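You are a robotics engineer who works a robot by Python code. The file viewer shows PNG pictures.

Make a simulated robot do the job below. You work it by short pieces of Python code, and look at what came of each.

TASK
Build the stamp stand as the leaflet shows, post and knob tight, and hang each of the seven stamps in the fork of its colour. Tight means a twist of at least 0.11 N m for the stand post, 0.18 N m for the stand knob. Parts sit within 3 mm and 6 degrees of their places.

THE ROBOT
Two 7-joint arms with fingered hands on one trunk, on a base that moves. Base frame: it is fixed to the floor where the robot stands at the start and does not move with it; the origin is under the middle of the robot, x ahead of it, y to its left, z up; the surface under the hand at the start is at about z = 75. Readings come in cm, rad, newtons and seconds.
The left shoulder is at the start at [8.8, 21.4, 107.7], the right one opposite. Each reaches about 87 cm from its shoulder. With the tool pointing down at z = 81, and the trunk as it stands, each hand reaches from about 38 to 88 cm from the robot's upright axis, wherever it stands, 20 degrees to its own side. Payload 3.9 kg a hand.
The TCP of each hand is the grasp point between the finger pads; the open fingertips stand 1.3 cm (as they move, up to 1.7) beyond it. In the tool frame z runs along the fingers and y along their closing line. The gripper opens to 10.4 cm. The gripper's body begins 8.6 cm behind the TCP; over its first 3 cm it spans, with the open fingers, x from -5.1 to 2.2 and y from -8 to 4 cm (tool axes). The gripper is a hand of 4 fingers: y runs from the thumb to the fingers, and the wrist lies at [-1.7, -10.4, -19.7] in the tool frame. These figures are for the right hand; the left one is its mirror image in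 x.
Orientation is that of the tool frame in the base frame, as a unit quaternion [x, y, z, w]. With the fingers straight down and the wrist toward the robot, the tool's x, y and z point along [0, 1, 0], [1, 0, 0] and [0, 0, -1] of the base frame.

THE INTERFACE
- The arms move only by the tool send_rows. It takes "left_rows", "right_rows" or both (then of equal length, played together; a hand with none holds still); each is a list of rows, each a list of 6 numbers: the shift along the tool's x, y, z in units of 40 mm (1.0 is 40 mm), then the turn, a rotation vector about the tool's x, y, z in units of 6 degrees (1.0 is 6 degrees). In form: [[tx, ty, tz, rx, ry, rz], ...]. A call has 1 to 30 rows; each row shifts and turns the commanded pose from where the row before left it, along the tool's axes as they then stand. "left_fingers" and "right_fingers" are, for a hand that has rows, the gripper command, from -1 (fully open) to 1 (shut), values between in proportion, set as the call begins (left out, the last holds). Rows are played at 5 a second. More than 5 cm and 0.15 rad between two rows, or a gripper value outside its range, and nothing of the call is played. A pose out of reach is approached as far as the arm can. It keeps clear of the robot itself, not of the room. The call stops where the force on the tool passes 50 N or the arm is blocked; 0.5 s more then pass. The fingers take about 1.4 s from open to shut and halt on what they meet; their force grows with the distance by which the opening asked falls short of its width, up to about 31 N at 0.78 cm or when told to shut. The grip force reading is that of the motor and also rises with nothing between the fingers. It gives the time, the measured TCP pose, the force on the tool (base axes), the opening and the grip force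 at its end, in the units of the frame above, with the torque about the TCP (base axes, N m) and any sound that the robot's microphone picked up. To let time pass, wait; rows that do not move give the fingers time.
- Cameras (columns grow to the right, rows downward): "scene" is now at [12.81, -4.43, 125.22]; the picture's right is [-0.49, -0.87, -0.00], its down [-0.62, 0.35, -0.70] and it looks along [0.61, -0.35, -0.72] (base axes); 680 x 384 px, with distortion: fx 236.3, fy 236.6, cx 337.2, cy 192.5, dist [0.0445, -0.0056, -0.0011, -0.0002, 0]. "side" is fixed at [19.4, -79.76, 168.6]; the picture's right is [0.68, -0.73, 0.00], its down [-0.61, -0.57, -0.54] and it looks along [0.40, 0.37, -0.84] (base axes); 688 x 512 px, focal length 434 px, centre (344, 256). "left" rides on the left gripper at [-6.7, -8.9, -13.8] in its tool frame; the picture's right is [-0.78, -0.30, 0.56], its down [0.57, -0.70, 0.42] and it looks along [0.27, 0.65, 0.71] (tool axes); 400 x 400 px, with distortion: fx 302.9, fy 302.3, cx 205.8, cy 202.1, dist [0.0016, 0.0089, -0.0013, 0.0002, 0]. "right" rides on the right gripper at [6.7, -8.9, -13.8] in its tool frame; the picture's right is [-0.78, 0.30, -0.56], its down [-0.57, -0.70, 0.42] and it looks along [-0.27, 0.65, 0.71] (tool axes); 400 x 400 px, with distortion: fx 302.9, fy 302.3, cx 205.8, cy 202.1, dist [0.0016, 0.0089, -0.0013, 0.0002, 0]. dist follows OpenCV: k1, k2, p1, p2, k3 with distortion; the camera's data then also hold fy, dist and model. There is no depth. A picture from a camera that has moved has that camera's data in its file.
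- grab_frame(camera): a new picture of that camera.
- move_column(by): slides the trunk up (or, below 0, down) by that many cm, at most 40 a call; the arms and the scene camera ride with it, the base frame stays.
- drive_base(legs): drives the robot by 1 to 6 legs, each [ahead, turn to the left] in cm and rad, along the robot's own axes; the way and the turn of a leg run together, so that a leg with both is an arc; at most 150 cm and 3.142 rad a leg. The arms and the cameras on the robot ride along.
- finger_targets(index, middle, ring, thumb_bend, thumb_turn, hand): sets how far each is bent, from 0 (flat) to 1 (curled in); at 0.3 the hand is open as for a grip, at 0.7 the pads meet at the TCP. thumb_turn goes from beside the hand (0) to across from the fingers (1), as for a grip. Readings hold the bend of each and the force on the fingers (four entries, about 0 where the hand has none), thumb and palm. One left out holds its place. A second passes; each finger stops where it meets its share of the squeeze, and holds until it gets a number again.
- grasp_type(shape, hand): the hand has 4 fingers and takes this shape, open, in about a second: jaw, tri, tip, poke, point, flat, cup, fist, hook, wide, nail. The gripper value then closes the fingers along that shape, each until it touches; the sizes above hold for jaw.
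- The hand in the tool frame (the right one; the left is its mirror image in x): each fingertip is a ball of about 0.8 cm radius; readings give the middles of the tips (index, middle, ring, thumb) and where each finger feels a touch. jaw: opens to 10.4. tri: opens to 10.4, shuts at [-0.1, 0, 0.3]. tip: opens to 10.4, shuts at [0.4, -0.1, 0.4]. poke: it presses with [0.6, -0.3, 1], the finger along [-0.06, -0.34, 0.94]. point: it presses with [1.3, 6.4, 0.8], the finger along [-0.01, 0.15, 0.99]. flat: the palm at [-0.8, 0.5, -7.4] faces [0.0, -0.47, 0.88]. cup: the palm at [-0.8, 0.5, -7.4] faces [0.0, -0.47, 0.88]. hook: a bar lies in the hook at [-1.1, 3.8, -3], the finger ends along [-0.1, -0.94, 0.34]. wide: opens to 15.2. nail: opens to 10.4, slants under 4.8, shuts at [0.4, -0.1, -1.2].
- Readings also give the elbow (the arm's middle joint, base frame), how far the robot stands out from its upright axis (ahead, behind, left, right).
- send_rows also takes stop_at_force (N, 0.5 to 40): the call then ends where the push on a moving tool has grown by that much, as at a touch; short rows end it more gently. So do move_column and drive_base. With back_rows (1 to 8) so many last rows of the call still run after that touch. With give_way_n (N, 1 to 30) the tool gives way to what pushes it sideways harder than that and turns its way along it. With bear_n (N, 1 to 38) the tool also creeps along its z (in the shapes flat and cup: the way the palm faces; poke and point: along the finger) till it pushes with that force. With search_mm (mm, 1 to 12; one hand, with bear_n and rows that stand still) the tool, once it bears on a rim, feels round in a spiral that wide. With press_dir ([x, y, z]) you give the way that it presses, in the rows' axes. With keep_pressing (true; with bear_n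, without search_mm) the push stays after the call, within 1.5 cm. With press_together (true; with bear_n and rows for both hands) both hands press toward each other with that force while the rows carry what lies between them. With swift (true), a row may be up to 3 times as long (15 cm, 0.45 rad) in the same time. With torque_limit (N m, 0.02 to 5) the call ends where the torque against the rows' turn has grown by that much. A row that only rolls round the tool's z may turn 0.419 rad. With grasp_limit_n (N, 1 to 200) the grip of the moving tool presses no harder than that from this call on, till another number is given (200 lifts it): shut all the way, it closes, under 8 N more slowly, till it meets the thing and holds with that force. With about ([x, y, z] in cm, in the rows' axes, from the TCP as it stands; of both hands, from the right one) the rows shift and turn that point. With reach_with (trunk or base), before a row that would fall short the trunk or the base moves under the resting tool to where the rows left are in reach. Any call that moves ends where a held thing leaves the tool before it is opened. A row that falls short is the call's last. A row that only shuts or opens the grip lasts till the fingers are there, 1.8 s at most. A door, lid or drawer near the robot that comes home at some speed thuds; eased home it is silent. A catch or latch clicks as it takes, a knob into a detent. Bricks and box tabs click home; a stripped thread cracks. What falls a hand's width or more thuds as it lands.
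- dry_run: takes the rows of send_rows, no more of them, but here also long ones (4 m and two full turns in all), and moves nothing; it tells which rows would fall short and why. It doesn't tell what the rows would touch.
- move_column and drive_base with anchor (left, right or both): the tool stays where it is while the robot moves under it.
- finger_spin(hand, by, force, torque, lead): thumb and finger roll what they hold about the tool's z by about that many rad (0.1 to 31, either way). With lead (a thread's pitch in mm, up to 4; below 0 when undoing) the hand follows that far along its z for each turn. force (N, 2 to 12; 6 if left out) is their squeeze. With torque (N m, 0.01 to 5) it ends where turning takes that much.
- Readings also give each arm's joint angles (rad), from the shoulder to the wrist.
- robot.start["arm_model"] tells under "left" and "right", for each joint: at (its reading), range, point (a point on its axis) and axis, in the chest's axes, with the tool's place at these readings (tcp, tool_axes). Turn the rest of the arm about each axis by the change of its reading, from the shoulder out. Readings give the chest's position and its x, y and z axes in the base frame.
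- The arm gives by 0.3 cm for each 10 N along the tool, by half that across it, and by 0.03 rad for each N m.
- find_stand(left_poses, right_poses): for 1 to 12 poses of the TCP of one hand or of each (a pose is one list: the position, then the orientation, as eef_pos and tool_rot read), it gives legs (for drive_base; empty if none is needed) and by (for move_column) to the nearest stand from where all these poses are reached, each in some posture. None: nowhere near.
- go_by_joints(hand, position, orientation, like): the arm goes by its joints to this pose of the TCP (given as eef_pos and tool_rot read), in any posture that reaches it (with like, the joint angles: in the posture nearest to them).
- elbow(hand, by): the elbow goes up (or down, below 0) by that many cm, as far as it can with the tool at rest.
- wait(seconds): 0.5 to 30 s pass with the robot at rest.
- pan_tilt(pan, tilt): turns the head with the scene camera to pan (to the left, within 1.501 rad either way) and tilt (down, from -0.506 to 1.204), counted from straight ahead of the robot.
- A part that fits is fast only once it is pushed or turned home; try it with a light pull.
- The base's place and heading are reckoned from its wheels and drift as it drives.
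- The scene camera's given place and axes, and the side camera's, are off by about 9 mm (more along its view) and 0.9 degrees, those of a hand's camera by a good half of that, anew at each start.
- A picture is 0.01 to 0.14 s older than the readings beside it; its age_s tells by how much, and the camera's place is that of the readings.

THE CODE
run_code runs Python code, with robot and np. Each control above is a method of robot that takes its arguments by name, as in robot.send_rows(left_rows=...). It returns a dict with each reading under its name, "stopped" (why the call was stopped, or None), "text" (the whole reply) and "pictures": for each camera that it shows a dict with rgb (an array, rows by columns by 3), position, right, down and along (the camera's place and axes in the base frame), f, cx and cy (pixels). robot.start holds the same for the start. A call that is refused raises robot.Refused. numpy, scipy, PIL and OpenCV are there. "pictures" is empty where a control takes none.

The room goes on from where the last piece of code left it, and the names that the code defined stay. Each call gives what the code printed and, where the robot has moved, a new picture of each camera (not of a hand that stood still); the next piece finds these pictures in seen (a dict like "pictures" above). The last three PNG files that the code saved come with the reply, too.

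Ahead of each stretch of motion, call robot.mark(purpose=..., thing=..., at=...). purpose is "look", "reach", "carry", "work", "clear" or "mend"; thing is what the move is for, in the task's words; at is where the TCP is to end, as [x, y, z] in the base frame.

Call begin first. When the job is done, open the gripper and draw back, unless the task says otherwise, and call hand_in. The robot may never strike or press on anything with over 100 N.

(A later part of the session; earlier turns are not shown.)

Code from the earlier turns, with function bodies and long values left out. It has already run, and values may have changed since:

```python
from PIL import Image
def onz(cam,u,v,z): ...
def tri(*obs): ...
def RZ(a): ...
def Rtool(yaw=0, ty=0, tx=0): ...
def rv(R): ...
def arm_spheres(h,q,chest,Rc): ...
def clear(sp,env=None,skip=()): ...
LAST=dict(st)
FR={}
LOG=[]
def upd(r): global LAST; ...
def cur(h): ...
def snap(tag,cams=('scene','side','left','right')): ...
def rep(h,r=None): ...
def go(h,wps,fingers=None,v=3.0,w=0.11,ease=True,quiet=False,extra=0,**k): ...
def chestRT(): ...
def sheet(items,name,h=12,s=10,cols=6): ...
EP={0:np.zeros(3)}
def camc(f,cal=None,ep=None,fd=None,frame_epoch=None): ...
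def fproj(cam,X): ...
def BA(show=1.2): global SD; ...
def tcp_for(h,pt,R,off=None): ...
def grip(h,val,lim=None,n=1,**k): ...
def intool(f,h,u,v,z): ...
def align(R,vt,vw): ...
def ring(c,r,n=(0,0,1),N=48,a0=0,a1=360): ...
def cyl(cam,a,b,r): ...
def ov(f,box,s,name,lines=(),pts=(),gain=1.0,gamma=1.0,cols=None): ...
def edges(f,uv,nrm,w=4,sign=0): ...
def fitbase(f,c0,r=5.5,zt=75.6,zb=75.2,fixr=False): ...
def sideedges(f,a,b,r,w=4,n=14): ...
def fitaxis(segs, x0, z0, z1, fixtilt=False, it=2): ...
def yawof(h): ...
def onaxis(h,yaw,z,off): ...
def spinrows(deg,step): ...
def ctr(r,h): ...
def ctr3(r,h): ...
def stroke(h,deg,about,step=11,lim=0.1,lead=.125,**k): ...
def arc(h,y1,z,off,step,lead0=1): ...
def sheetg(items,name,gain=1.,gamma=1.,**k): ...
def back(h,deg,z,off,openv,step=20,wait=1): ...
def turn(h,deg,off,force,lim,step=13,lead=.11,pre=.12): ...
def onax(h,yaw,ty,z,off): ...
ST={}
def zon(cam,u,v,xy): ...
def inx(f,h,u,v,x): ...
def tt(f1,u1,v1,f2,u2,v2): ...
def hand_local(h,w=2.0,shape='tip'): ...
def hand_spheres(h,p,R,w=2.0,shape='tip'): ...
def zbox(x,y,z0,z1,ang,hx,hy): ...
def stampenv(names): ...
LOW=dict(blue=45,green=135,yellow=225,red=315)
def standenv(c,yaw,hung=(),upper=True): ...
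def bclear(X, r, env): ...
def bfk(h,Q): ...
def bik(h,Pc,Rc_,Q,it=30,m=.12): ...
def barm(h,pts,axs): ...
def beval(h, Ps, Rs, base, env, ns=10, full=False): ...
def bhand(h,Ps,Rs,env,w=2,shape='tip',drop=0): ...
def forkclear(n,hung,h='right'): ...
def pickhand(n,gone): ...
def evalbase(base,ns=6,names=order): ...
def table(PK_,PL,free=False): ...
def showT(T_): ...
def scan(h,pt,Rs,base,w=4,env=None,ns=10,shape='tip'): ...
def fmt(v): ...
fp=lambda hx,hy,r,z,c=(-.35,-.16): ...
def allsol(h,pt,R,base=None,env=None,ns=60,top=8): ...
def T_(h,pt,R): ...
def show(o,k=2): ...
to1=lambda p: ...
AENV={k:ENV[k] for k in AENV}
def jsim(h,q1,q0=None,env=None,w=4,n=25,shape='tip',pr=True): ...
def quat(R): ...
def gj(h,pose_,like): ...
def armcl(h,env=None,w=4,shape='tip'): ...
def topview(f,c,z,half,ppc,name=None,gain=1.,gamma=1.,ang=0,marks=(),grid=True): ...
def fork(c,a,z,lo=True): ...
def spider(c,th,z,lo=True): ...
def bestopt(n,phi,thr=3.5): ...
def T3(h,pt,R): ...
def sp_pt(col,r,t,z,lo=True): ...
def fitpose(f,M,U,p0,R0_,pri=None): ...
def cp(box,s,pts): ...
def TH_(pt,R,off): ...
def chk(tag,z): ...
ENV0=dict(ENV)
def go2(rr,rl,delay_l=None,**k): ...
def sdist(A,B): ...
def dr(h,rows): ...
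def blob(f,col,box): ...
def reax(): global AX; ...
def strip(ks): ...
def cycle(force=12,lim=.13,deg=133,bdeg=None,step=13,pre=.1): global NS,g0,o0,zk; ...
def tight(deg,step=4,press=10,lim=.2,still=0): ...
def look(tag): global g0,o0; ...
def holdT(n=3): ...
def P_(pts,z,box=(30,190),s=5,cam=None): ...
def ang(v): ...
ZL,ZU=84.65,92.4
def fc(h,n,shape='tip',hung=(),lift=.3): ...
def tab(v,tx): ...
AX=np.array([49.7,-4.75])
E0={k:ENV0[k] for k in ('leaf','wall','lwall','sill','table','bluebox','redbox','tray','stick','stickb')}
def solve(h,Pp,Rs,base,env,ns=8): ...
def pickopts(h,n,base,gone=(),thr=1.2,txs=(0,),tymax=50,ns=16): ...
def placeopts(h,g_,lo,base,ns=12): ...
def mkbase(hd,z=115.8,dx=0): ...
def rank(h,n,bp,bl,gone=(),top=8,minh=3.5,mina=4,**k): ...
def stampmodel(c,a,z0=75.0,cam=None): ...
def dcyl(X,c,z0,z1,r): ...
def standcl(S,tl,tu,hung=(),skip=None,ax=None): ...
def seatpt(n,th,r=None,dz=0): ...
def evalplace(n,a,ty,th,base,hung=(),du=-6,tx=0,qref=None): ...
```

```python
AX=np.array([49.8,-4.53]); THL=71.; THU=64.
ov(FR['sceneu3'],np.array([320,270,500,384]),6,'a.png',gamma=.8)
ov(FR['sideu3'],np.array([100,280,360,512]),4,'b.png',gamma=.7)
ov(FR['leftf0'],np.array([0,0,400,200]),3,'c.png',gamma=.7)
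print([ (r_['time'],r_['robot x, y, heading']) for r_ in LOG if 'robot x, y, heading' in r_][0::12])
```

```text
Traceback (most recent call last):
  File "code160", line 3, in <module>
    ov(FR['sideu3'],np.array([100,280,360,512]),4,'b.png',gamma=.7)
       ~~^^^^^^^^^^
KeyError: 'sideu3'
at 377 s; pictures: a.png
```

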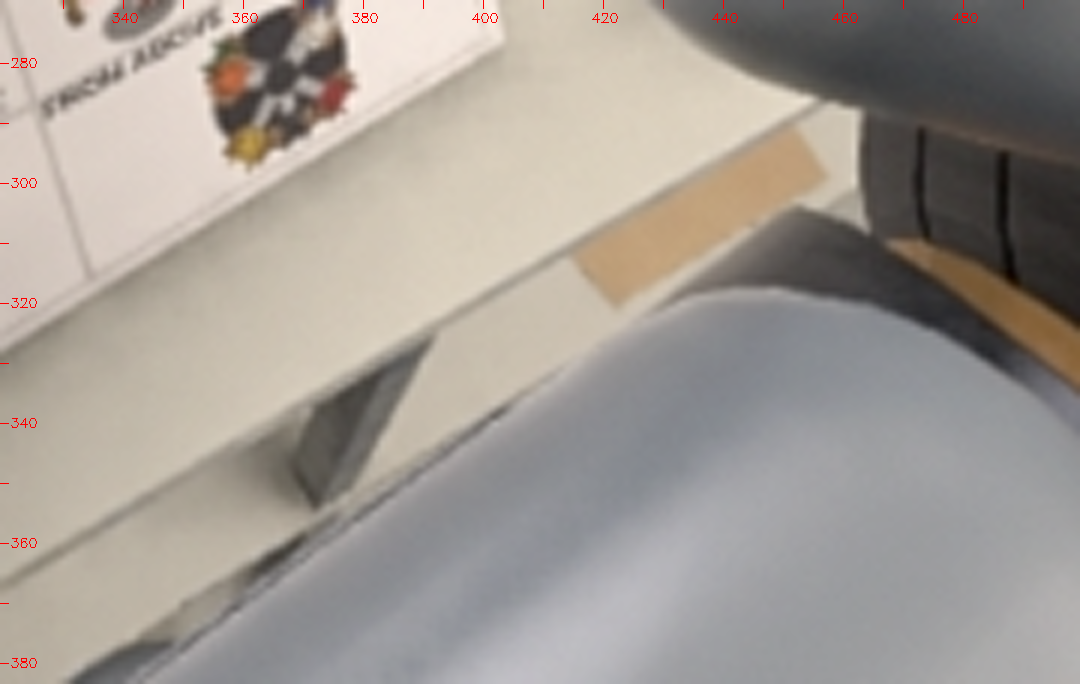

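```python
snap('u3',('side',))
cs=camc(FR['sceneu3'])
for z in (75,70,50,30,15,10,0): print(z,onz(cs,390.5,326,z),onz(cs,372,353.5,z))
sd=camc(FR['sideu3'])
c0=np.array([10.74,-20.83])
L=[ring(np.r_[c0,z],r_) for z in (25,) for r_ in (24,30)]
ov(FR['sideu3'],np.array([100,280,360,512]),4,'b.png',gamma=.7,lines=L)
ov(FR['side0'],np.array([0,230,360,512]),3,'c.png',gamma=.7)
print(robot.start.get('stands out'))
print([ (r_['time'],r_['robot x, y, heading'],r_['stands out']) for r_ in LOG if 'robot x, y, heading' in r_][0::16])
```

```text
75 [ 27.97 -46.45  75.  ] [ 26.36 -39.35  75.  ]
70 [ 28.46 -48.04  70.  ] [ 26.73 -40.36  70.  ]
50 [ 30.42 -54.37  50.  ] [ 28.18 -44.42  50.  ]
30 [ 32.39 -60.69  30.  ] [ 29.63 -48.48  30.  ]
15 [ 33.86 -65.44  15.  ] [ 30.72 -51.53  15.  ]
10 [ 34.35 -67.02  10.  ] [ 31.08 -52.54  10.  ]
0 [ 35.33 -70.19   0.  ] [ 31.81 -54.57   0.  ]
[57.2, 23.5, 32.3, 55.8]
[(0.9, [-0.35, -0.17, 0.001], [56.2, 23.5, 32.3, 55.8]), (43.1, [-0.35, -0.17, 0.001], [67.1, 23.5, 29.3, 55.9]), (119.9, [-0.35, -0.16, 0.001], [55.3, 23.5, 38.8, 55.8]), (178.2, [10.74, -20.83, -0.088], [63.1, 24.0, 56.8, 34.6]), (218.7, [10.74, -20.83, -0.088], [51.4, 24.0, 56.7, 29.8]), (259.1, [10.74, -20.83, -0.088], [65.0, 24.0, 44.7, 42.6]), (313.0, [10.74, -20.83, -0.088], [52.8, 24.0, 55.4, 30.6]), (367.2, [10.74, -20.83, -0.088], [52.7, 24.0, 55.4, 28.6])]
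at 377 s; pictures: b.png, c.png
```

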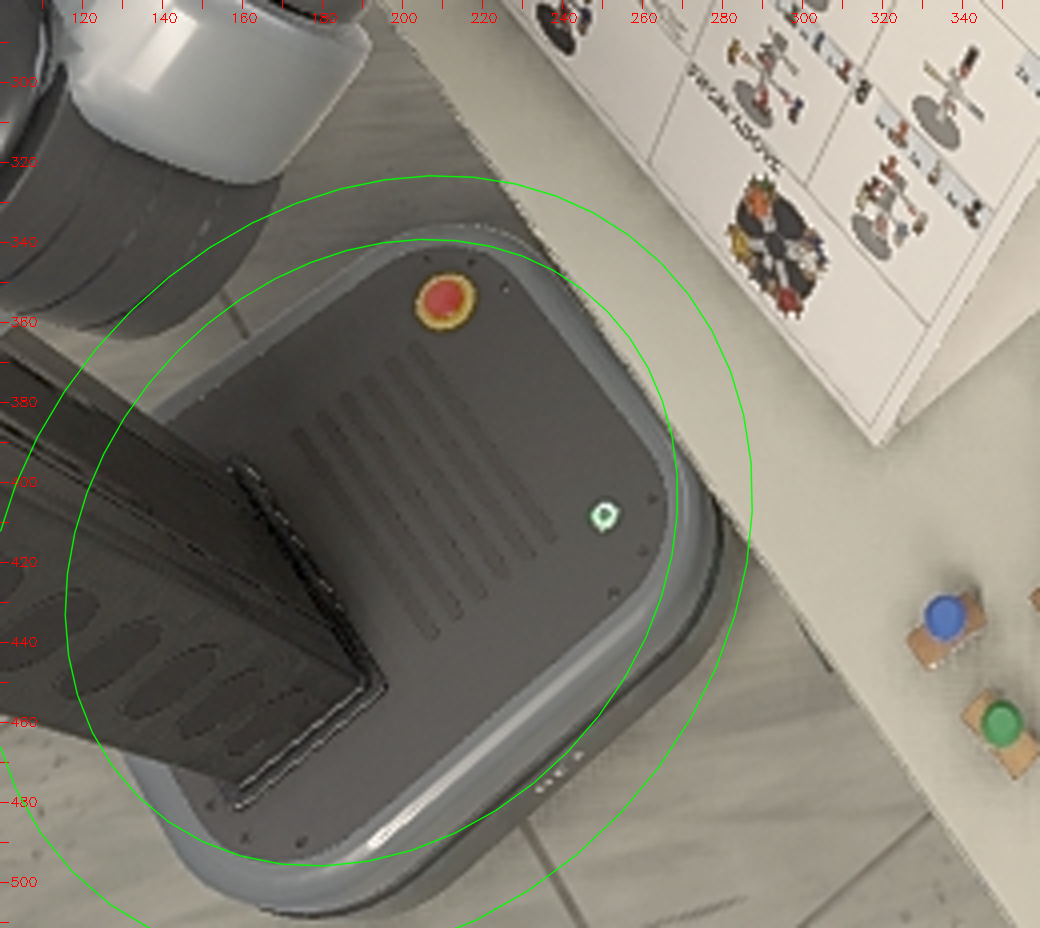

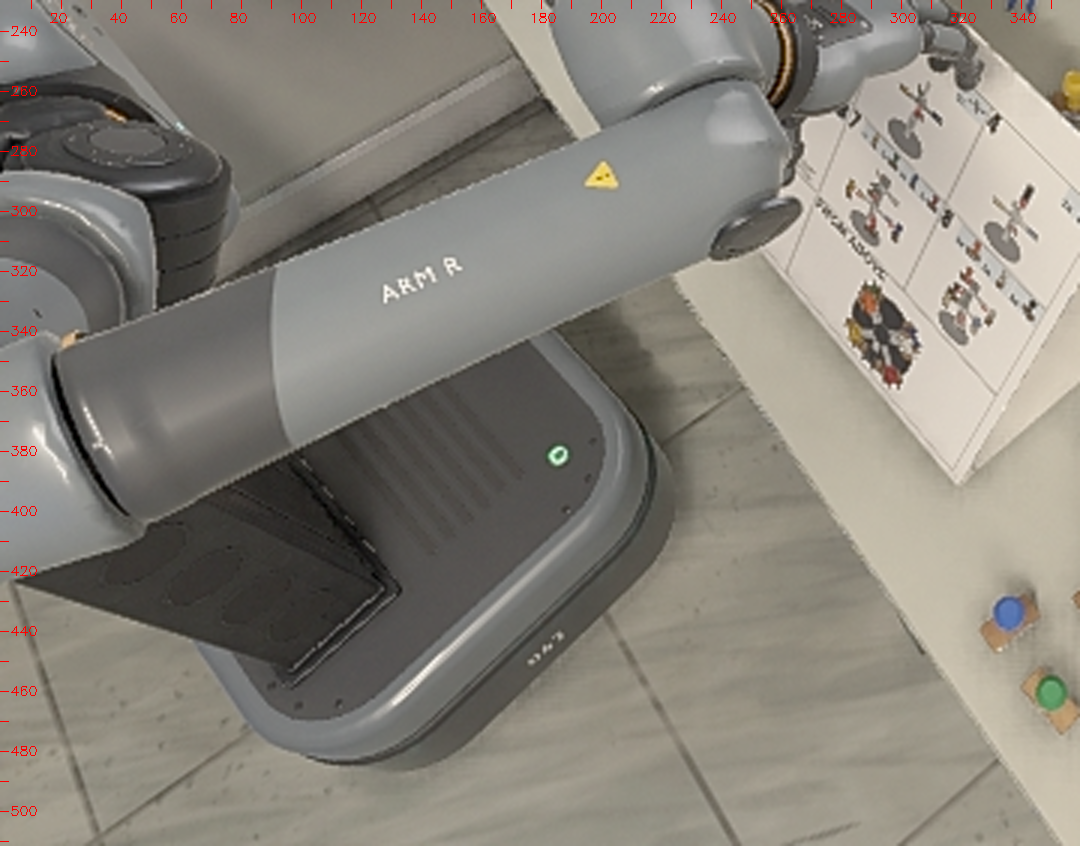

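```python
print([(k,np.round(FR[k]['position'],1).tolist(),np.round(FR[k]['along'],2).tolist()) for k in FR if k.startswith('scene')][:32:3])
Image.fromarray(FR['scene0']['rgb']).resize((1360,768),Image.BICUBIC).save('a.png')
ov(FR['sceneg0'],np.array([280,280,480,384]),6,'b.png',gamma=.8)
```

```text
[('scene0', [12.8, -4.4, 125.2], [0.61, -0.35, -0.72]), ('scene2', [12.8, -4.4, 125.2], [0.61, -0.35, -0.72]), ('scene6', [12.8, -4.4, 125.2], [0.61, -0.35, -0.72]), ('scene10', [12.8, -4.5, 125.2], [0.61, -0.34, -0.72]), ('scene14', [12.8, -4.4, 125.2], [0.61, -0.34, -0.72]), ('scene17', [12.8, -4.4, 136.3], [0.61, -0.35, -0.72]), ('scene191', [12.8, -4.4, 136.2], [0.61, -0.35, -0.72]), ('scene23', [12.8, -4.4, 136.2], [0.61, -0.35, -0.72]), ('scene26', [12.8, -4.4, 136.2], [0.61, -0.35, -0.72]), ('scene29', [22.8, -26.3, 136.2], [0.57, -0.4, -0.72]), ('scenec0', [22.8, -26.4, 136.3], [0.57, -0.4, -0.72])]
at 377 s; pictures: a.png, b.png
```

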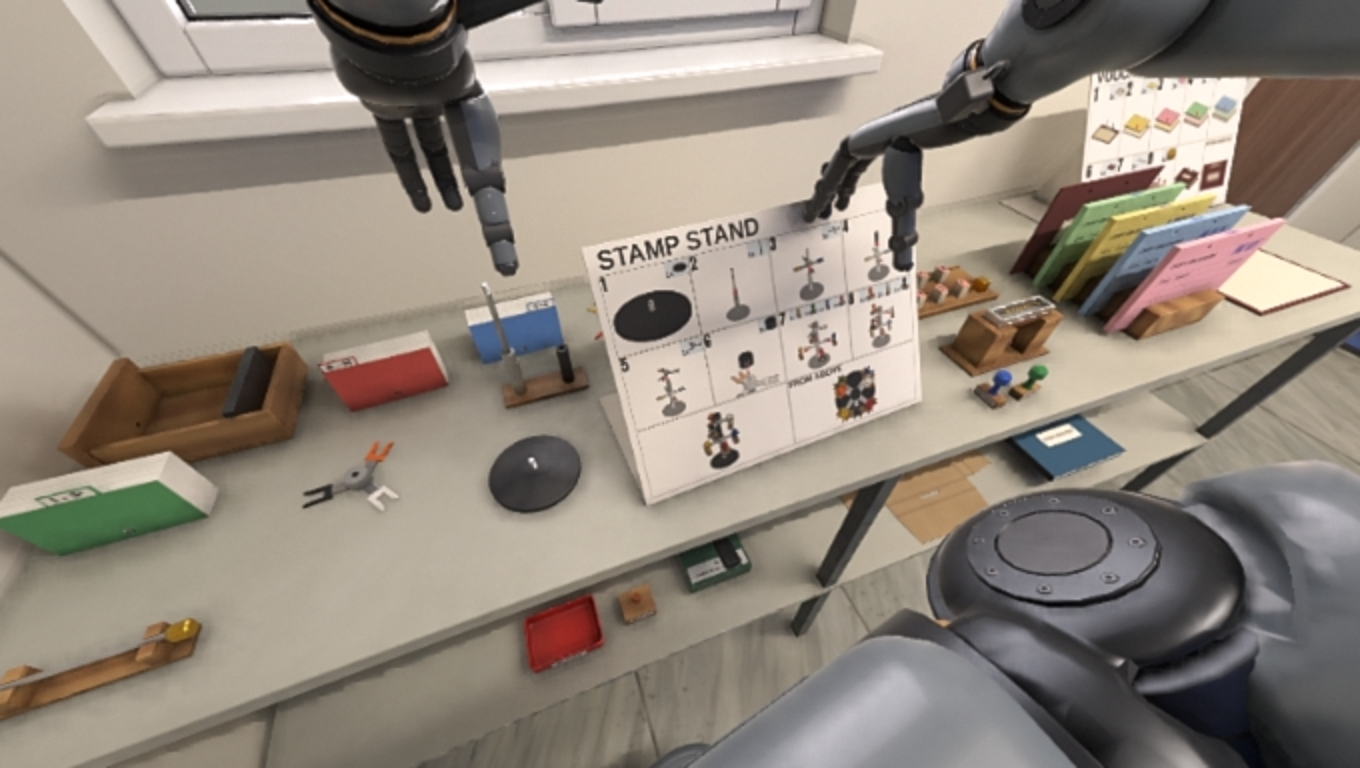

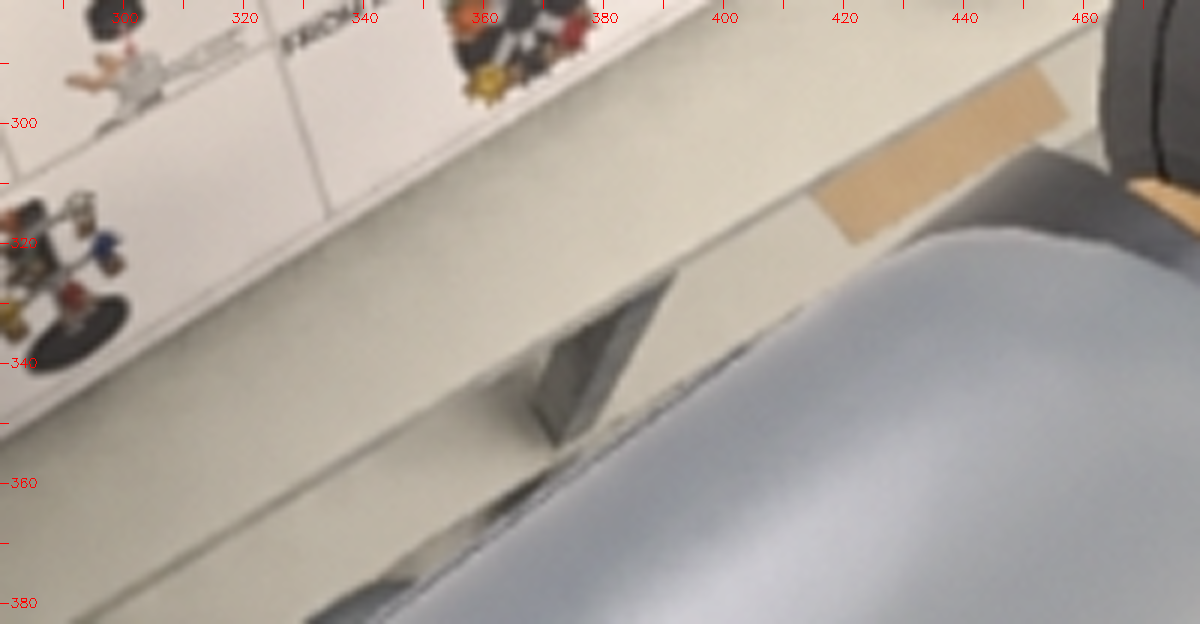

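```python
c0_=camc(FR['scene0'])
print('leg at shelf',tri((c0_,826/2-.25,587/2-.25),(cs,372,353.5)))
print('leg on floor',onz(c0_,800/2-.25,637/2-.25,0),onz(c0_,792/2,624/2,0))
print('shelf edge',[onz(c0_,u/2,v/2,zz).round(1) for u,v in ((500,728),(650,655),(800,600),(920,555)) for zz in (25,)])
# base outline in the side picture
for z in (22,26,30): print(z,[onz(sd,*cp((100,280),4,[q])[0],z)[:2].round(1).tolist() for q in ((470,222),(560,275),(690,470),(722,540),(690,640),(520,790),(330,912))])
```

```text
leg at shelf (array([ 29.34, -48.46,  30.61]), array([0.27, 0.27]))
leg on floor [ 28.59 -49.05   0.  ] [ 31.65 -49.24   0.  ]
shelf edge [array([39.3, 14.2, 25. ]), array([ 36.5, -13.2,  25. ]), array([ 30.5, -44.7,  25. ]), array([ 25.5, -73.8,  25. ])]
22 [[32.0, -4.2], [34.3, -14.0], [30.9, -35.0], [29.0, -41.1], [22.2, -44.9], [6.3, -43.5], [-8.2, -39.7]]
26 [[31.6, -6.3], [33.9, -15.8], [30.7, -36.2], [28.8, -42.1], [22.1, -45.8], [6.7, -44.5], [-7.5, -40.8]]
30 [[31.3, -8.3], [33.6, -17.6], [30.4, -37.4], [28.5, -43.2], [22.1, -46.8], [7.1, -45.5], [-6.7, -41.9]]
at 377 s; pictures: none, as the robot has not moved
```

```python
u0=cp((0,230),3,[(557,455)])[0]; u1=cp((100,280),4,[(604,516)])[0]
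print(FR['side0'].get('epoch'),FR['sideu3'].get('epoch'),EP if 'EP' in globals() else None)
s0=camc(FR['side0'])
for z in (14,18,22,26,30):
    a=onz(s0,*u0,z); b=onz(sd,*u1,z)
    print(z,(a[:2]-[-.35,-.17]).round(2),(RZ(5.04)[:2,:2]@(b[:2]-[10.74,-20.83])).round(2))
ov(FR['scene0'],np.array([370,270,450,330]),12,'a.png',gamma=.8)
print([r_['text'][-300:] for r_ in LOG if r_['time']==159.9])
```

```text
0 1 {0: array([0., 0., 0.]), 1: array([ 0.06, -0.24, -0.01])}
14 [14.32 -5.68] [13.87 -8.12]
18 [14.48 -7.59] [13.9  -9.39]
22 [14.65 -9.49] [ 13.92 -10.67]
26 [ 14.82 -11.39] [ 13.94 -11.94]
30 [ 14.98 -13.29] [ 13.96 -13.22]
['.17, -61.61, 135.39]\ntrunk travel left (down, up): [-60.9, 33.1]\nrobot x, y, heading: [10.75, -20.83, -0.088]\nstands out: [60.0, 24.0, 41.0, 55.9]\nchest position: [10.34, -20.8, 115.6]\nchest axes: [[0.9959, -0.0905, 0.0], [0.0905, 0.9959, 0.0005], [0.0, -0.0005, 1.0]]\nhead pan, tilt: [-0.517, 0.798]']
at 377 s; pictures: a.png
```

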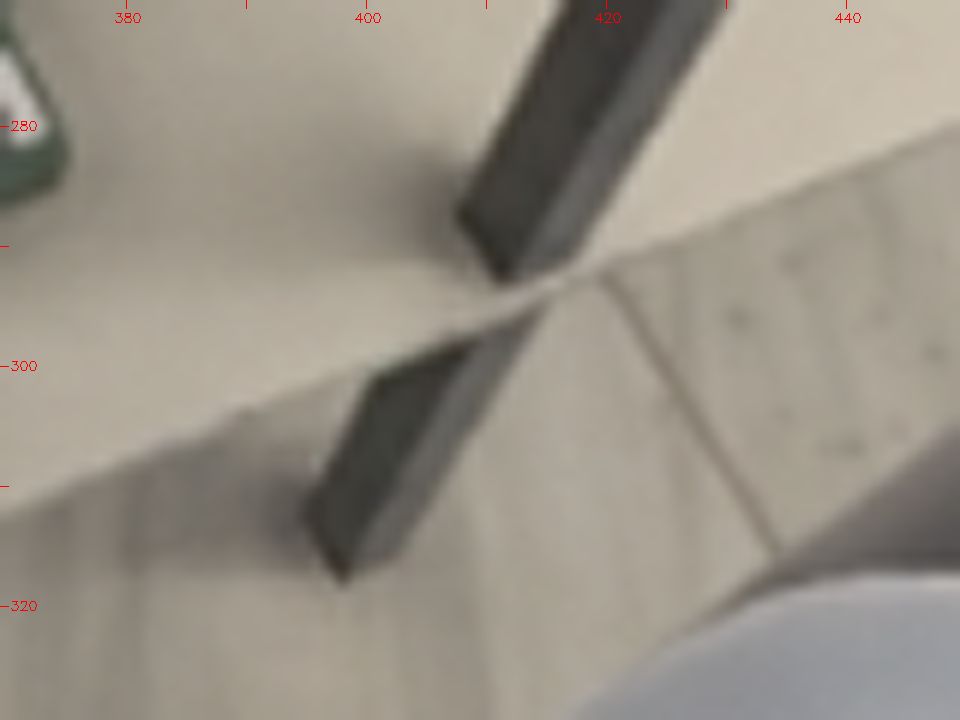

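```python
def evalpick(n,yaw,ty,base,gone=(),qref=None,tx=0):
    R=Rtool(yaw,ty,tx); env={**E0,**stampenv([m for m in ST if m!=n and m not in gone])}
    P=np.array([T3('right',np.r_[ST[n][0][:2],z],R)[0] for z in (78.95,84)])
    hc=min(clear(hand_spheres('right',p_,R,3.2,'tri'),env) for p_ in P)
    cl,Q=beval('right',P,np.array([R,R]),base,AENV,32,full=True); cl[Q[...,1]<-.08]=-99; ok=cl[0]>2
    if not ok.any(): print('  pick',n,'yaw %d ty %d NO IK'%(yaw,ty),'hand %.1f %s'%hc); return None
    Qs=Q[0][ok]; i=np.linalg.norm(Qs-qref,axis=1).argmin() if qref is not None else cl[0][ok].argmax()
    print('  pick',n,'yaw %d ty %d'%(yaw%360,ty),'hand %.1f %s'%hc,'arm %.1f (best %.1f)'%(cl[0][ok][i],cl[0].max()),Qs[i].round(2)); return Qs[i]
qA=np.array([1.7,.7,-2.3,1.2,-1.7,1.1,-.4]); qB=np.array([1.6,.3,-2.1,1,0,1.1,1.8]); qC=np.array([1.9,.1,-1.8,1.6,-1.6,1.6,.1])
for base in ((4.4,-21.1,116,10),(10.4,-20.8,116,-5.2)):
    print('====',base)
    evalpick('red',259,22,base,qref=qA); evalpick('yellow',88,22,base,qref=qB); evalpick('blue',208,22,base,qref=qC); evalpick('green',222,22,base,gone=['blue'],qref=qC)
    evalpick('orange',175,0,base,gone=LOW,qref=qA); evalpick('white',357,0,base,gone=LOW); evalpick('black',66,0,base,gone=LOW,qref=qB)
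    for th in (45,55,64,71): evalplace('red',105,22,th,base,qref=qB)
    evalplace('red',105,22,235,base,qref=qC)
    for th in (170,180,190): evalplace('yellow',60,22,th,base,qref=qB)
    for th in (135,150): evalplace('blue',125,22,th,base,qref=qC)
    for th in (292,300): evalplace('blue',125,22,th,base,qref=qB)
    for th in (60,70): evalplace('green',45,22,th,base,qref=qC)
    for th in (285,295): evalplace('green',45,22,th,base,qref=qB)
```

```text
==== (4.4, -21.1, 116, 10)
  pick red yaw 259 ty 22 hand 1.5 sill arm 4.9 (best 5.1) [ 1.59  0.92 -2.32  1.1  -1.66  1.08 -0.45]
  pick yellow yaw 88 ty 22 hand 1.0 sill arm 3.7 (best 4.3) [ 1.34  0.98 -2.31  0.86  0.03  1.31  1.33]
  pick blue yaw 208 ty 22 hand 1.4 greenh arm 2.3 (best 3.6) [ 1.42  1.94 -2.3   2.17 -2.01  1.41  0.41]
  pick green yaw 222 ty 22 hand 2.7 table arm 7.3 (best 9.1) [ 1.23  2.14 -2.19  2.23 -2.27  1.3   0.16]
  pick orange yaw 175 ty 0 hand 1.4 tray arm 7.3 (best 7.4) [ 1.39  1.3  -2.3   1.02 -0.79  1.51 -0.11]
  pick white yaw 357 ty 0 hand 1.1 leaf arm 7.4 (best 7.4) [-0.91  0.91  0.3   2.29  0.6  -0.77  0.53]
  pick black yaw 66 ty 0 hand 0.5 leaf arm 6.0 (best 6.3) [ 1.27  1.58 -2.15  1.45 -0.05  0.69  1.16]
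  red a 105 ty 22 th 45 phi 0 yaw 105: stand 1.5 fwhite env 1.7 leaf arm 5.1 [ 1.6   0.41 -2.09  0.96 -0.11  1.08  1.79]
  red a 105 ty 22 th 55 phi 10 yaw 115: stand 1.5 fwhite env 3.7 leaf arm 4.8 [ 1.6   0.26 -2.19  0.75 -0.03  1.27  1.66]
  red a 105 ty 22 th 64 phi 19 yaw 124: stand 1.5 fwhite env 5.5 leaf NO IK 
  red a 105 ty 22 th 71 phi 26 yaw 131: stand 1.5 fwhite env 6.9 leaf NO IK 
  red a 105 ty 22 th 235 phi 190 yaw 295: stand 1.5 fwhite env 5.3 leaf arm 14.6 [ 1.99  0.07 -1.9   1.52 -1.56  1.51  0.06]
  yellow a 60 ty 22 th 170 phi 35 yaw 95: stand 1.6 fblack env 3.1 leaf arm 3.9 [ 1.68  0.41 -2.18  1.11  0.05  0.86  1.86]
  yellow a 60 ty 22 th 180 phi 45 yaw 105: stand 1.6 fblack env 4.2 leaf arm 4.0 [ 1.64  0.31 -2.16  0.93 -0.    1.05  1.8 ]
  yellow a 60 ty 22 th 190 phi 55 yaw 115: stand 1.6 fblack env 5.4 leaf NO IK 
  blue a 125 ty 22 th 135 phi 180 yaw 305: stand 1.4 hub env 6.1 leaf arm 13.4 [ 1.84  0.15 -1.77  1.6  -1.82  1.6  -0.05]
  blue a 125 ty 22 th 150 phi 195 yaw 320: stand 1.4 hub env 4.2 leaf arm 12.3 [ 2.03  0.2  -1.91  1.78 -1.83  1.34 -0.1 ]
  blue a 125 ty 22 th 292 phi 337 yaw 102: stand 1.4 hub env 0.0 leaf arm 5.3 [ 1.71  0.47 -2.26  1.15  0.09  0.97  1.7 ]
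  blue a 125 ty 22 th 300 phi 345 yaw 110: stand 1.4 hub env 1.6 leaf arm 5.4 [ 1.61  0.4  -2.13  0.94 -0.09  1.15  1.72]
  green a 45 ty 22 th 60 phi 195 yaw 240: stand 1.6 forange env 6.4 leaf arm 10.4 [ 1.7  -0.04 -1.79  0.95 -1.29  1.88  0.5 ]
  green a 45 ty 22 th 70 phi 205 yaw 250: stand 1.6 forange env 5.3 leaf arm 11.9 [ 1.77 -0.   -1.84  1.09 -1.3   1.81  0.41]
  green a 45 ty 22 th 285 phi 60 yaw 105: stand 1.6 forange env 4.8 leaf arm 3.5 [ 1.72  0.28 -2.28  1.    0.17  1.    1.73]
  green a 45 ty 22 th 295 phi 70 yaw 115: stand 1.6 forange env 5.7 leaf arm 3.2 [ 1.63  0.2  -2.16  0.8  -0.03  1.19  1.73]
==== (10.4, -20.8, 116, -5.2)
  pick red yaw 259 ty 22 hand 1.5 sill arm 4.8 (best 4.9) [ 1.66  0.64 -2.28  1.12 -1.67  1.12 -0.41]
  pick yellow yaw 88 ty 22 hand 1.0 sill arm 3.5 (best 4.6) [ 1.41  0.75 -2.22  0.9  -0.1   1.27  1.41]
  pick blue yaw 208 ty 22 hand 1.4 greenh arm 2.0 (best 3.3) [ 1.38  1.69 -2.16  2.21 -2.03  1.48  0.47]
  pick green yaw 222 ty 22 hand 2.7 table arm 7.2 (best 9.1) [ 1.58  1.93 -2.45  2.27 -2.33  1.39  0.18]
  pick orange yaw 175 ty 0 hand 1.4 tray arm 7.5 (best 7.5) [ 1.53  1.05 -2.36  1.1  -0.79  1.48 -0.05]
  pick white yaw 357 ty 0 hand 1.1 leaf arm 7.4 (best 7.4) [-0.86  1.55  0.02  2.28  0.29 -0.49  1.17]
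  pick black yaw 66 ty 0 hand 0.5 leaf arm 6.3 (best 6.3) [ 1.37  1.36 -2.13  1.49 -0.19  0.65  1.27]
  red a 105 ty 22 th 45 phi 0 yaw 105: stand 1.5 fwhite env 1.7 leaf arm 4.8 [ 1.66  0.09 -2.05  0.88 -0.13  1.09  1.83]
  red a 105 ty 22 th 55 phi 10 yaw 115: stand 1.5 fwhite env 3.7 leaf NO IK 
  red a 105 ty 22 th 64 phi 19 yaw 124: stand 1.5 fwhite env 5.5 leaf NO IK 
  red a 105 ty 22 th 71 phi 26 yaw 131: stand 1.5 fwhite env 6.9 leaf NO IK 
  red a 105 ty 22 th 235 phi 190 yaw 295: stand 1.5 fwhite env 5.3 leaf NO IK 
  yellow a 60 ty 22 th 170 phi 35 yaw 95: stand 1.6 fblack env 3.1 leaf arm 3.8 [ 1.65  0.12 -1.99  0.99 -0.19  0.9   2.01]
  yellow a 60 ty 22 th 180 phi 45 yaw 105: stand 1.6 fblack env 4.2 leaf NO IK 
  yellow a 60 ty 22 th 190 phi 55 yaw 115: stand 1.6 fblack env 5.4 leaf NO IK 
  blue a 125 ty 22 th 135 phi 180 yaw 305: stand 1.4 hub env 6.1 leaf NO IK 
  blue a 125 ty 22 th 150 phi 195 yaw 320: stand 1.4 hub env 4.2 leaf NO IK 
  blue a 125 ty 22 th 292 phi 337 yaw 102: stand 1.4 hub env 0.0 leaf arm 5.0 [ 1.64  0.21 -1.98  1.02 -0.23  1.02  1.89]
  blue a 125 ty 22 th 300 phi 345 yaw 110: stand 1.4 hub env 1.6 leaf arm 5.2 [ 1.69  0.08 -2.12  0.87 -0.07  1.16  1.73]
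  green a 45 ty 22 th 60 phi 195 yaw 240: stand 1.6 forange env 6.4 leaf NO IK 
  green a 45 ty 22 th 70 phi 205 yaw 250: stand 1.6 forange env 5.3 leaf NO IK 
  green a 45 ty 22 th 285 phi 60 yaw 105: stand 1.6 forange env 4.8 leaf NO IK 
  green a 45 ty 22 th 295 phi 70 yaw 115: stand 1.6 forange env 5.7 leaf NO IK
at 377 s; pictures: none, as the robot has not moved
```

```python
base=(5.9,-21.3,116,15)
evalpick('red',259,22,base,qref=qA); evalpick('yellow',88,22,base,qref=qB); evalpick('blue',208,22,base,qref=qC); evalpick('green',222,22,base,gone=['blue'],qref=qC)
evalpick('orange',175,0,base,gone=LOW,qref=qA); evalpick('white',357,0,base,gone=LOW); evalpick('black',66,0,base,gone=LOW,qref=qB)
for th in (52,58,64): evalplace('red',105,22,th,base,qref=qB); evalplace('green',45,22,th,base,qref=qC)
for th in (156,160,164):
    evalplace('yellow',60,22,th,base,qref=qB); evalplace('yellow',65,18,th,base,qref=qB); evalplace('blue',118,22,th,base,qref=qC)
for th in (64,70,76):
    evalplace('white',78,5,th,base,du=0,qref=qB); evalplace('orange',78,5,th,base,du=0,qref=qC); evalplace('black',78,0,th,base,du=0,qref=qB); evalplace('black',285,-15,th,base,du=0,qref=qC)
print(ENV0['sill'])
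```

```text
pick red yaw 259 ty 22 hand 1.5 sill arm 4.7 (best 4.8) [ 1.64  1.06 -2.4   1.27 -1.7   1.06 -0.36]
  pick yellow yaw 88 ty 22 hand 1.0 sill arm 4.6 (best 4.6) [ 1.32  1.19 -2.25  1.06 -0.07  1.22  1.33]
  pick blue yaw 208 ty 22 hand 1.4 greenh arm 2.2 (best 4.2) [ 1.27  2.1  -2.26  2.23 -2.06  1.37  0.42]
  pick green yaw 222 ty 22 hand 2.7 table arm 7.0 (best 9.1) [ 1.04  2.25 -2.15  2.27 -2.3   1.2   0.22]
  pick orange yaw 175 ty 0 hand 1.4 tray arm 7.5 (best 7.5) [ 1.45  1.46 -2.42  1.17 -0.79  1.43 -0.11]
  pick white yaw 357 ty 0 hand 1.1 leaf arm 7.4 (best 7.4) [-1.03  0.7   0.4   2.34  0.63 -0.78  0.39]
  pick black yaw 66 ty 0 hand 0.5 leaf arm 5.5 (best 6.3) [ 1.34  1.73 -2.31  1.57  0.03  0.66  1.05]
  red a 105 ty 22 th 52 phi 7 yaw 112: stand 1.5 fwhite env 3.1 leaf arm 6.8 [ 1.69  0.48 -2.25  1.1   0.03  1.06  1.66]
  green a 45 ty 22 th 52 phi 187 yaw 232: stand 1.6 forange env 7.4 leaf arm 8.9 [ 1.67  0.05 -1.8   1.   -1.18  1.86  0.68]
  red a 105 ty 22 th 58 phi 13 yaw 118: stand 1.5 fwhite env 4.3 leaf arm 6.9 [ 1.67  0.4  -2.26  0.99  0.03  1.17  1.61]
  green a 45 ty 22 th 58 phi 193 yaw 238: stand 1.6 forange env 6.7 leaf arm 9.9 [ 1.71  0.06 -1.83  1.08 -1.19  1.83  0.62]
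  red a 105 ty 22 th 64 phi 19 yaw 124: stand 1.5 fwhite env 5.5 leaf arm 6.7 [ 1.69  0.31 -2.34  0.89  0.1   1.27  1.52]
  green a 45 ty 22 th 64 phi 199 yaw 244: stand 1.6 forange env 6.0 leaf arm 9.2 [ 1.67  0.09 -1.77  1.14 -1.32  1.86  0.58]
  yellow a 60 ty 22 th 156 phi 21 yaw 81: stand 1.6 fblack env 2.4 leaf arm 3.8 [ 1.5   0.75 -1.89  1.41 -0.43  0.6   2.29]
  yellow a 65 ty 18 th 156 phi 21 yaw 86: stand 1.0 fblack env 2.4 leaf arm 4.0 [ 1.34  0.74 -1.61  1.35 -0.82  0.74  2.42]
  blue a 118 ty 22 th 156 phi 201 yaw 319: stand 1.5 fwhite env 3.7 leaf arm 10.6 [ 1.62  0.39 -1.65  1.9  -2.13  1.73 -0.16]
  yellow a 60 ty 22 th 160 phi 25 yaw 85: stand 1.6 fblack env 2.5 leaf arm 4.6 [ 1.5   0.72 -1.89  1.36 -0.42  0.67  2.23]
  yellow a 65 ty 18 th 160 phi 25 yaw 90: stand 1.0 fblack env 2.5 leaf arm 4.3 [ 1.7   0.66 -2.16  1.43 -0.05  0.6   1.93]
  blue a 118 ty 22 th 160 phi 205 yaw 323: stand 1.5 fwhite env 3.1 leaf arm 7.6 [ 1.44  0.46 -1.52  1.96 -2.31  1.82 -0.31]
  yellow a 60 ty 22 th 164 phi 29 yaw 89: stand 1.6 fblack env 2.7 leaf arm 4.2 [ 1.75  0.61 -2.25  1.41  0.16  0.64  1.84]
  yellow a 65 ty 18 th 164 phi 29 yaw 94: stand 1.0 fblack env 2.6 leaf arm 4.3 [ 1.76  0.6  -2.24  1.41  0.1   0.65  1.79]
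  blue a 118 ty 22 th 164 phi 209 yaw 327: stand 1.5 fwhite env 2.5 leaf arm 11.5 [ 2.06  0.31 -1.97  1.95 -1.89  1.29 -0.05]
  white a 78 ty 5 th 64 phi 94 yaw 172: stand 1.7 knob env 11.0 leaf arm 12.5 [ 1.91  0.28 -2.19  1.02 -0.15  1.45  0.99]
  orange a 78 ty 5 th 64 phi 214 yaw 292: stand 1.7 knob env 5.4 leaf arm 15.8 [ 1.81  0.38 -1.63  1.53 -1.52  1.85 -0.22]
  black a 78 ty 0 th 64 phi 334 yaw 52: stand 1.7 knob env 2.6 leaf arm 6.6 [ 2.24  0.81 -2.38  2.19  0.62 -0.36  1.85]
  black a 285 ty -15 th 64 phi 334 yaw 259: stand 1.5 knob env 5.4 leaf arm 14.2 [ 1.86  0.24 -2.04  0.86 -0.83  1.89 -0.45]
  white a 78 ty 5 th 70 phi 100 yaw 178: stand 1.7 knob env 11.8 leaf arm 11.9 [ 1.81  0.28 -2.01  0.96 -0.37  1.54  1.01]
  orange a 78 ty 5 th 70 phi 220 yaw 298: stand 1.7 knob env 4.7 leaf arm 18.0 [ 1.98  0.38 -1.79  1.59 -1.41  1.68 -0.3 ]
  black a 78 ty 0 th 70 phi 340 yaw 58: stand 1.7 knob env 3.1 leaf arm 5.5 [ 2.27  0.77 -2.45  2.13  0.46 -0.21  1.94]
  black a 285 ty -15 th 70 phi 340 yaw 265: stand 1.5 knob env 6.0 leaf arm 14.7 [ 1.88  0.21 -2.05  0.85 -0.87  1.89 -0.54]
  white a 78 ty 5 th 76 phi 106 yaw 184: stand 1.7 knob env 12.5 leaf arm 12.3 [ 1.83  0.25 -2.03  0.94 -0.37  1.59  0.92]
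  orange a 78 ty 5 th 76 phi 226 yaw 304: stand 1.7 knob env 4.1 leaf arm 16.7 [ 1.87  0.43 -1.67  1.65 -1.57  1.76 -0.36]
  black a 78 ty 0 th 76 phi 346 yaw 64: stand 1.7 knob env 3.6 leaf arm 7.2 [ 2.25  0.75 -2.45  1.9  -0.56  0.07  2.88]
  black a 285 ty -15 th 76 phi 346 yaw 271: stand 1.5 knob env 6.5 leaf arm 15.1 [ 1.89  0.19 -2.04  0.84 -0.92  1.89 -0.63]
(array([ 87.12, -24.97, 106.5 ]), array([[ 0.99,  0.14,  0.  ],
       [-0.14,  0.99,  0.  ],
       [ 0.  ,  0.  ,  1.  ]]), array([ 5.5, 50. ,  2. ]))
at 377 s; pictures: none, as the robot has not moved
```

```python
c,Rc=chestRT(); ql=np.array(LAST['left_joint angles'])
SL=np.vstack([arm_spheres('left',ql,c,Rc),hand_spheres('left',*cur('left'),4)])
S2=SL.copy(); S2[:,:3]=(SL[:,:3]-[10.74,-20.83,0])@RZ(20).T+[6.25,-21.2,0]
print(clear(S2,E0),ENV0['lwall'])
robot.mark(purpose='reach',thing='stand knob (to turn the forks to the hand)',at=[49.8,-4.6,98])
p,R=cur('right')
w=[T3('right',[AX[0],AX[1],97.0],Rtool(12)),T3('right',[AX[0],AX[1],97.8],Rtool(60))]
r=go('right',w,v=1.2,w=.13)
```

```text
(np.float64(8.581793993360664), 'lwall') (array([ 44.42,  57.44, 100.  ]), array([[ 0.99,  0.14,  0.  ],
       [-0.14,  0.99,  0.  ],
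       [ 0.  ,  0.  ,  1.  ]]), array([200.,  10., 100.]))
right t 379.5 pos [49.66 -4.65 98.19] z [-0.004, 0.001, -1.0] yaw 60.0 F [0.1, 0.1, 0.4] T [-0.01, -0.03, -0.01] w 4.26 gf 0.0 stop None
   tips [[0.91, 2.84, 0.46], [-1.07, 2.87, 0.32], [-3.01, -0.66, -5.4], [0.0, -3.02, 0.25]] ff [0.1, 0.0, 0.1, 0.0, 0.0, 0.0] q [1.785, 0.548, -1.475, 1.777, -1.67, 0.799, -2.56] chest [10.42, -20.74, 116.2]
at 379 s; pictures: scene, right, side
```

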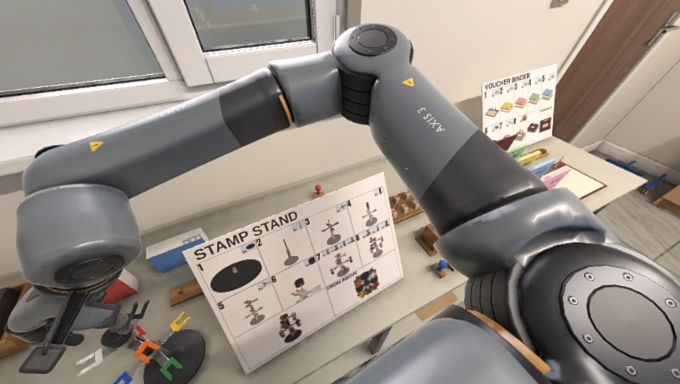

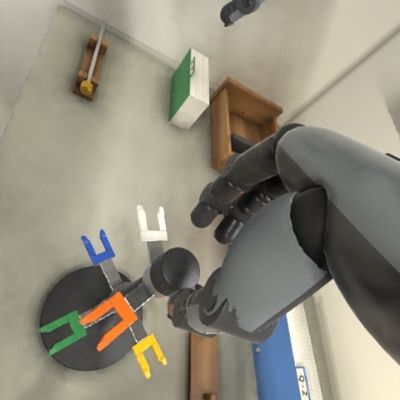

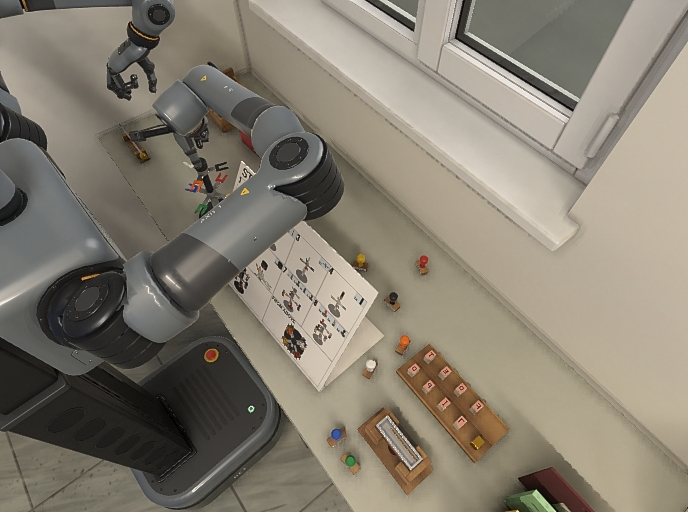

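```python
snap('v0')
r=upd(robot.drive_base(legs=[[-4.5,0.35]],anchor='right')); rep('right'); rep('left')
print(r['robot x, y, heading'],r['stopped'],r['right_elbow'])
snap('v1')
```

```text
right t 383.4 pos [49.61 -4.65 98.07] z [0.001, 0.002, -1.0] yaw 60.1 F [-0.6, -0.9, -0.3] T [-0.01, -0.01, 0.0] w 4.26 gf 0.1 stop None
   tips [[0.91, 2.84, 0.46], [-1.07, 2.87, 0.32], [-3.01, -0.66, -5.4], [0.0, -3.02, 0.25]] ff [0.0, 0.0, 0.1, 0.0, 0.1, 0.1] q [1.721, 0.998, -1.546, 1.955, -1.714, 0.799, -2.482] chest [6.04, -21.16, 116.05]
left t 383.4 pos [ 31.08  31.48 100.88] z [0.0, 0.003, -1.0] yaw 170.0 F [0.3, -0.4, 1.3] T [0.0, -0.02, -0.01] w 4.31 gf 0.1 stop None
   tips [[-0.87, 2.81, 0.42], [1.11, 2.88, 0.28], [3.04, -0.65, -5.39], [0.14, -2.96, 0.2]] ff [0.0, 0.1, 0.0, 0.1, 0.1, 0.0] q [1.895, 1.773, -2.026, 1.738, -1.417, 1.995, -0.243] chest [6.04, -21.16, 116.05]
[5.96, -20.93, 0.261] None [46.82, -47.84, 126.71]
at 383 s; pictures: scene, left, side
```

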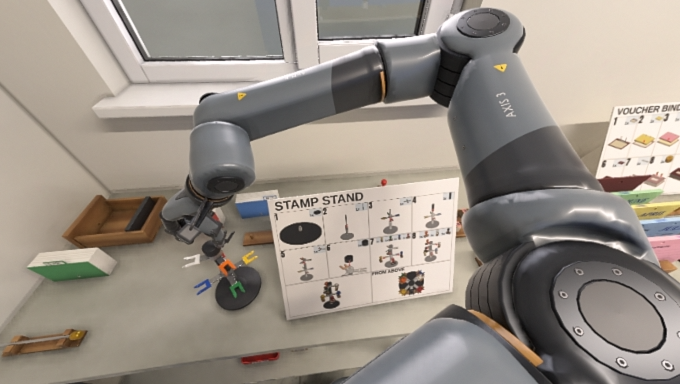

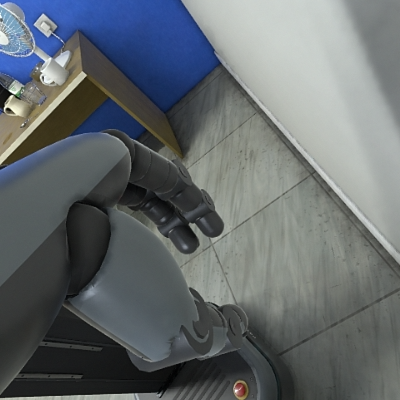

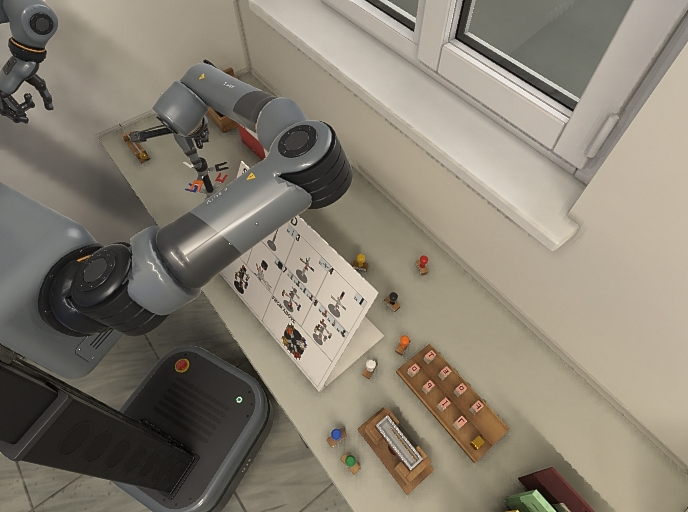

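```python
for t in ('v0','v1'): print(t,fitbase('right'+t,AX,zt=75.6,zb=75.1)[:2],fitbase('scene'+t,AX,zt=75.6,zb=75.1)[:2])
LC=np.array([(53.8,-17.05,101.45),(49.7,-59.1,101.45),(34.7,-57.5,75.1),(39.8,-15.5,75.1),(53.8,-17.05,101.45)])
ov(FR['scenev1'],np.array([170,160,480,340]),4,'a.png',lines=[LC]+spider(AX,71,ZL)+spider(AX,64,ZU,False),pts=[np.r_[ST['red'][0][:2],79.3]])
ov(FR['scenev0'],np.array([110,160,420,384]),4,'b.png',lines=[LC]+spider(AX,71,ZL)+spider(AX,64,ZU,False),pts=[np.r_[ST['red'][0][:2],79.3]])
```

```text
v0 (array([49.77, -4.47]), np.float64(5.609043908212735)) (array([49.66, -4.31]), np.float64(5.6579607759997534))
v1 (array([49.93, -4.61]), np.float64(5.6347376972171785)) (array([49.71, -4.43]), np.float64(5.638355448381855))
at 383 s; pictures: a.png, b.png
```

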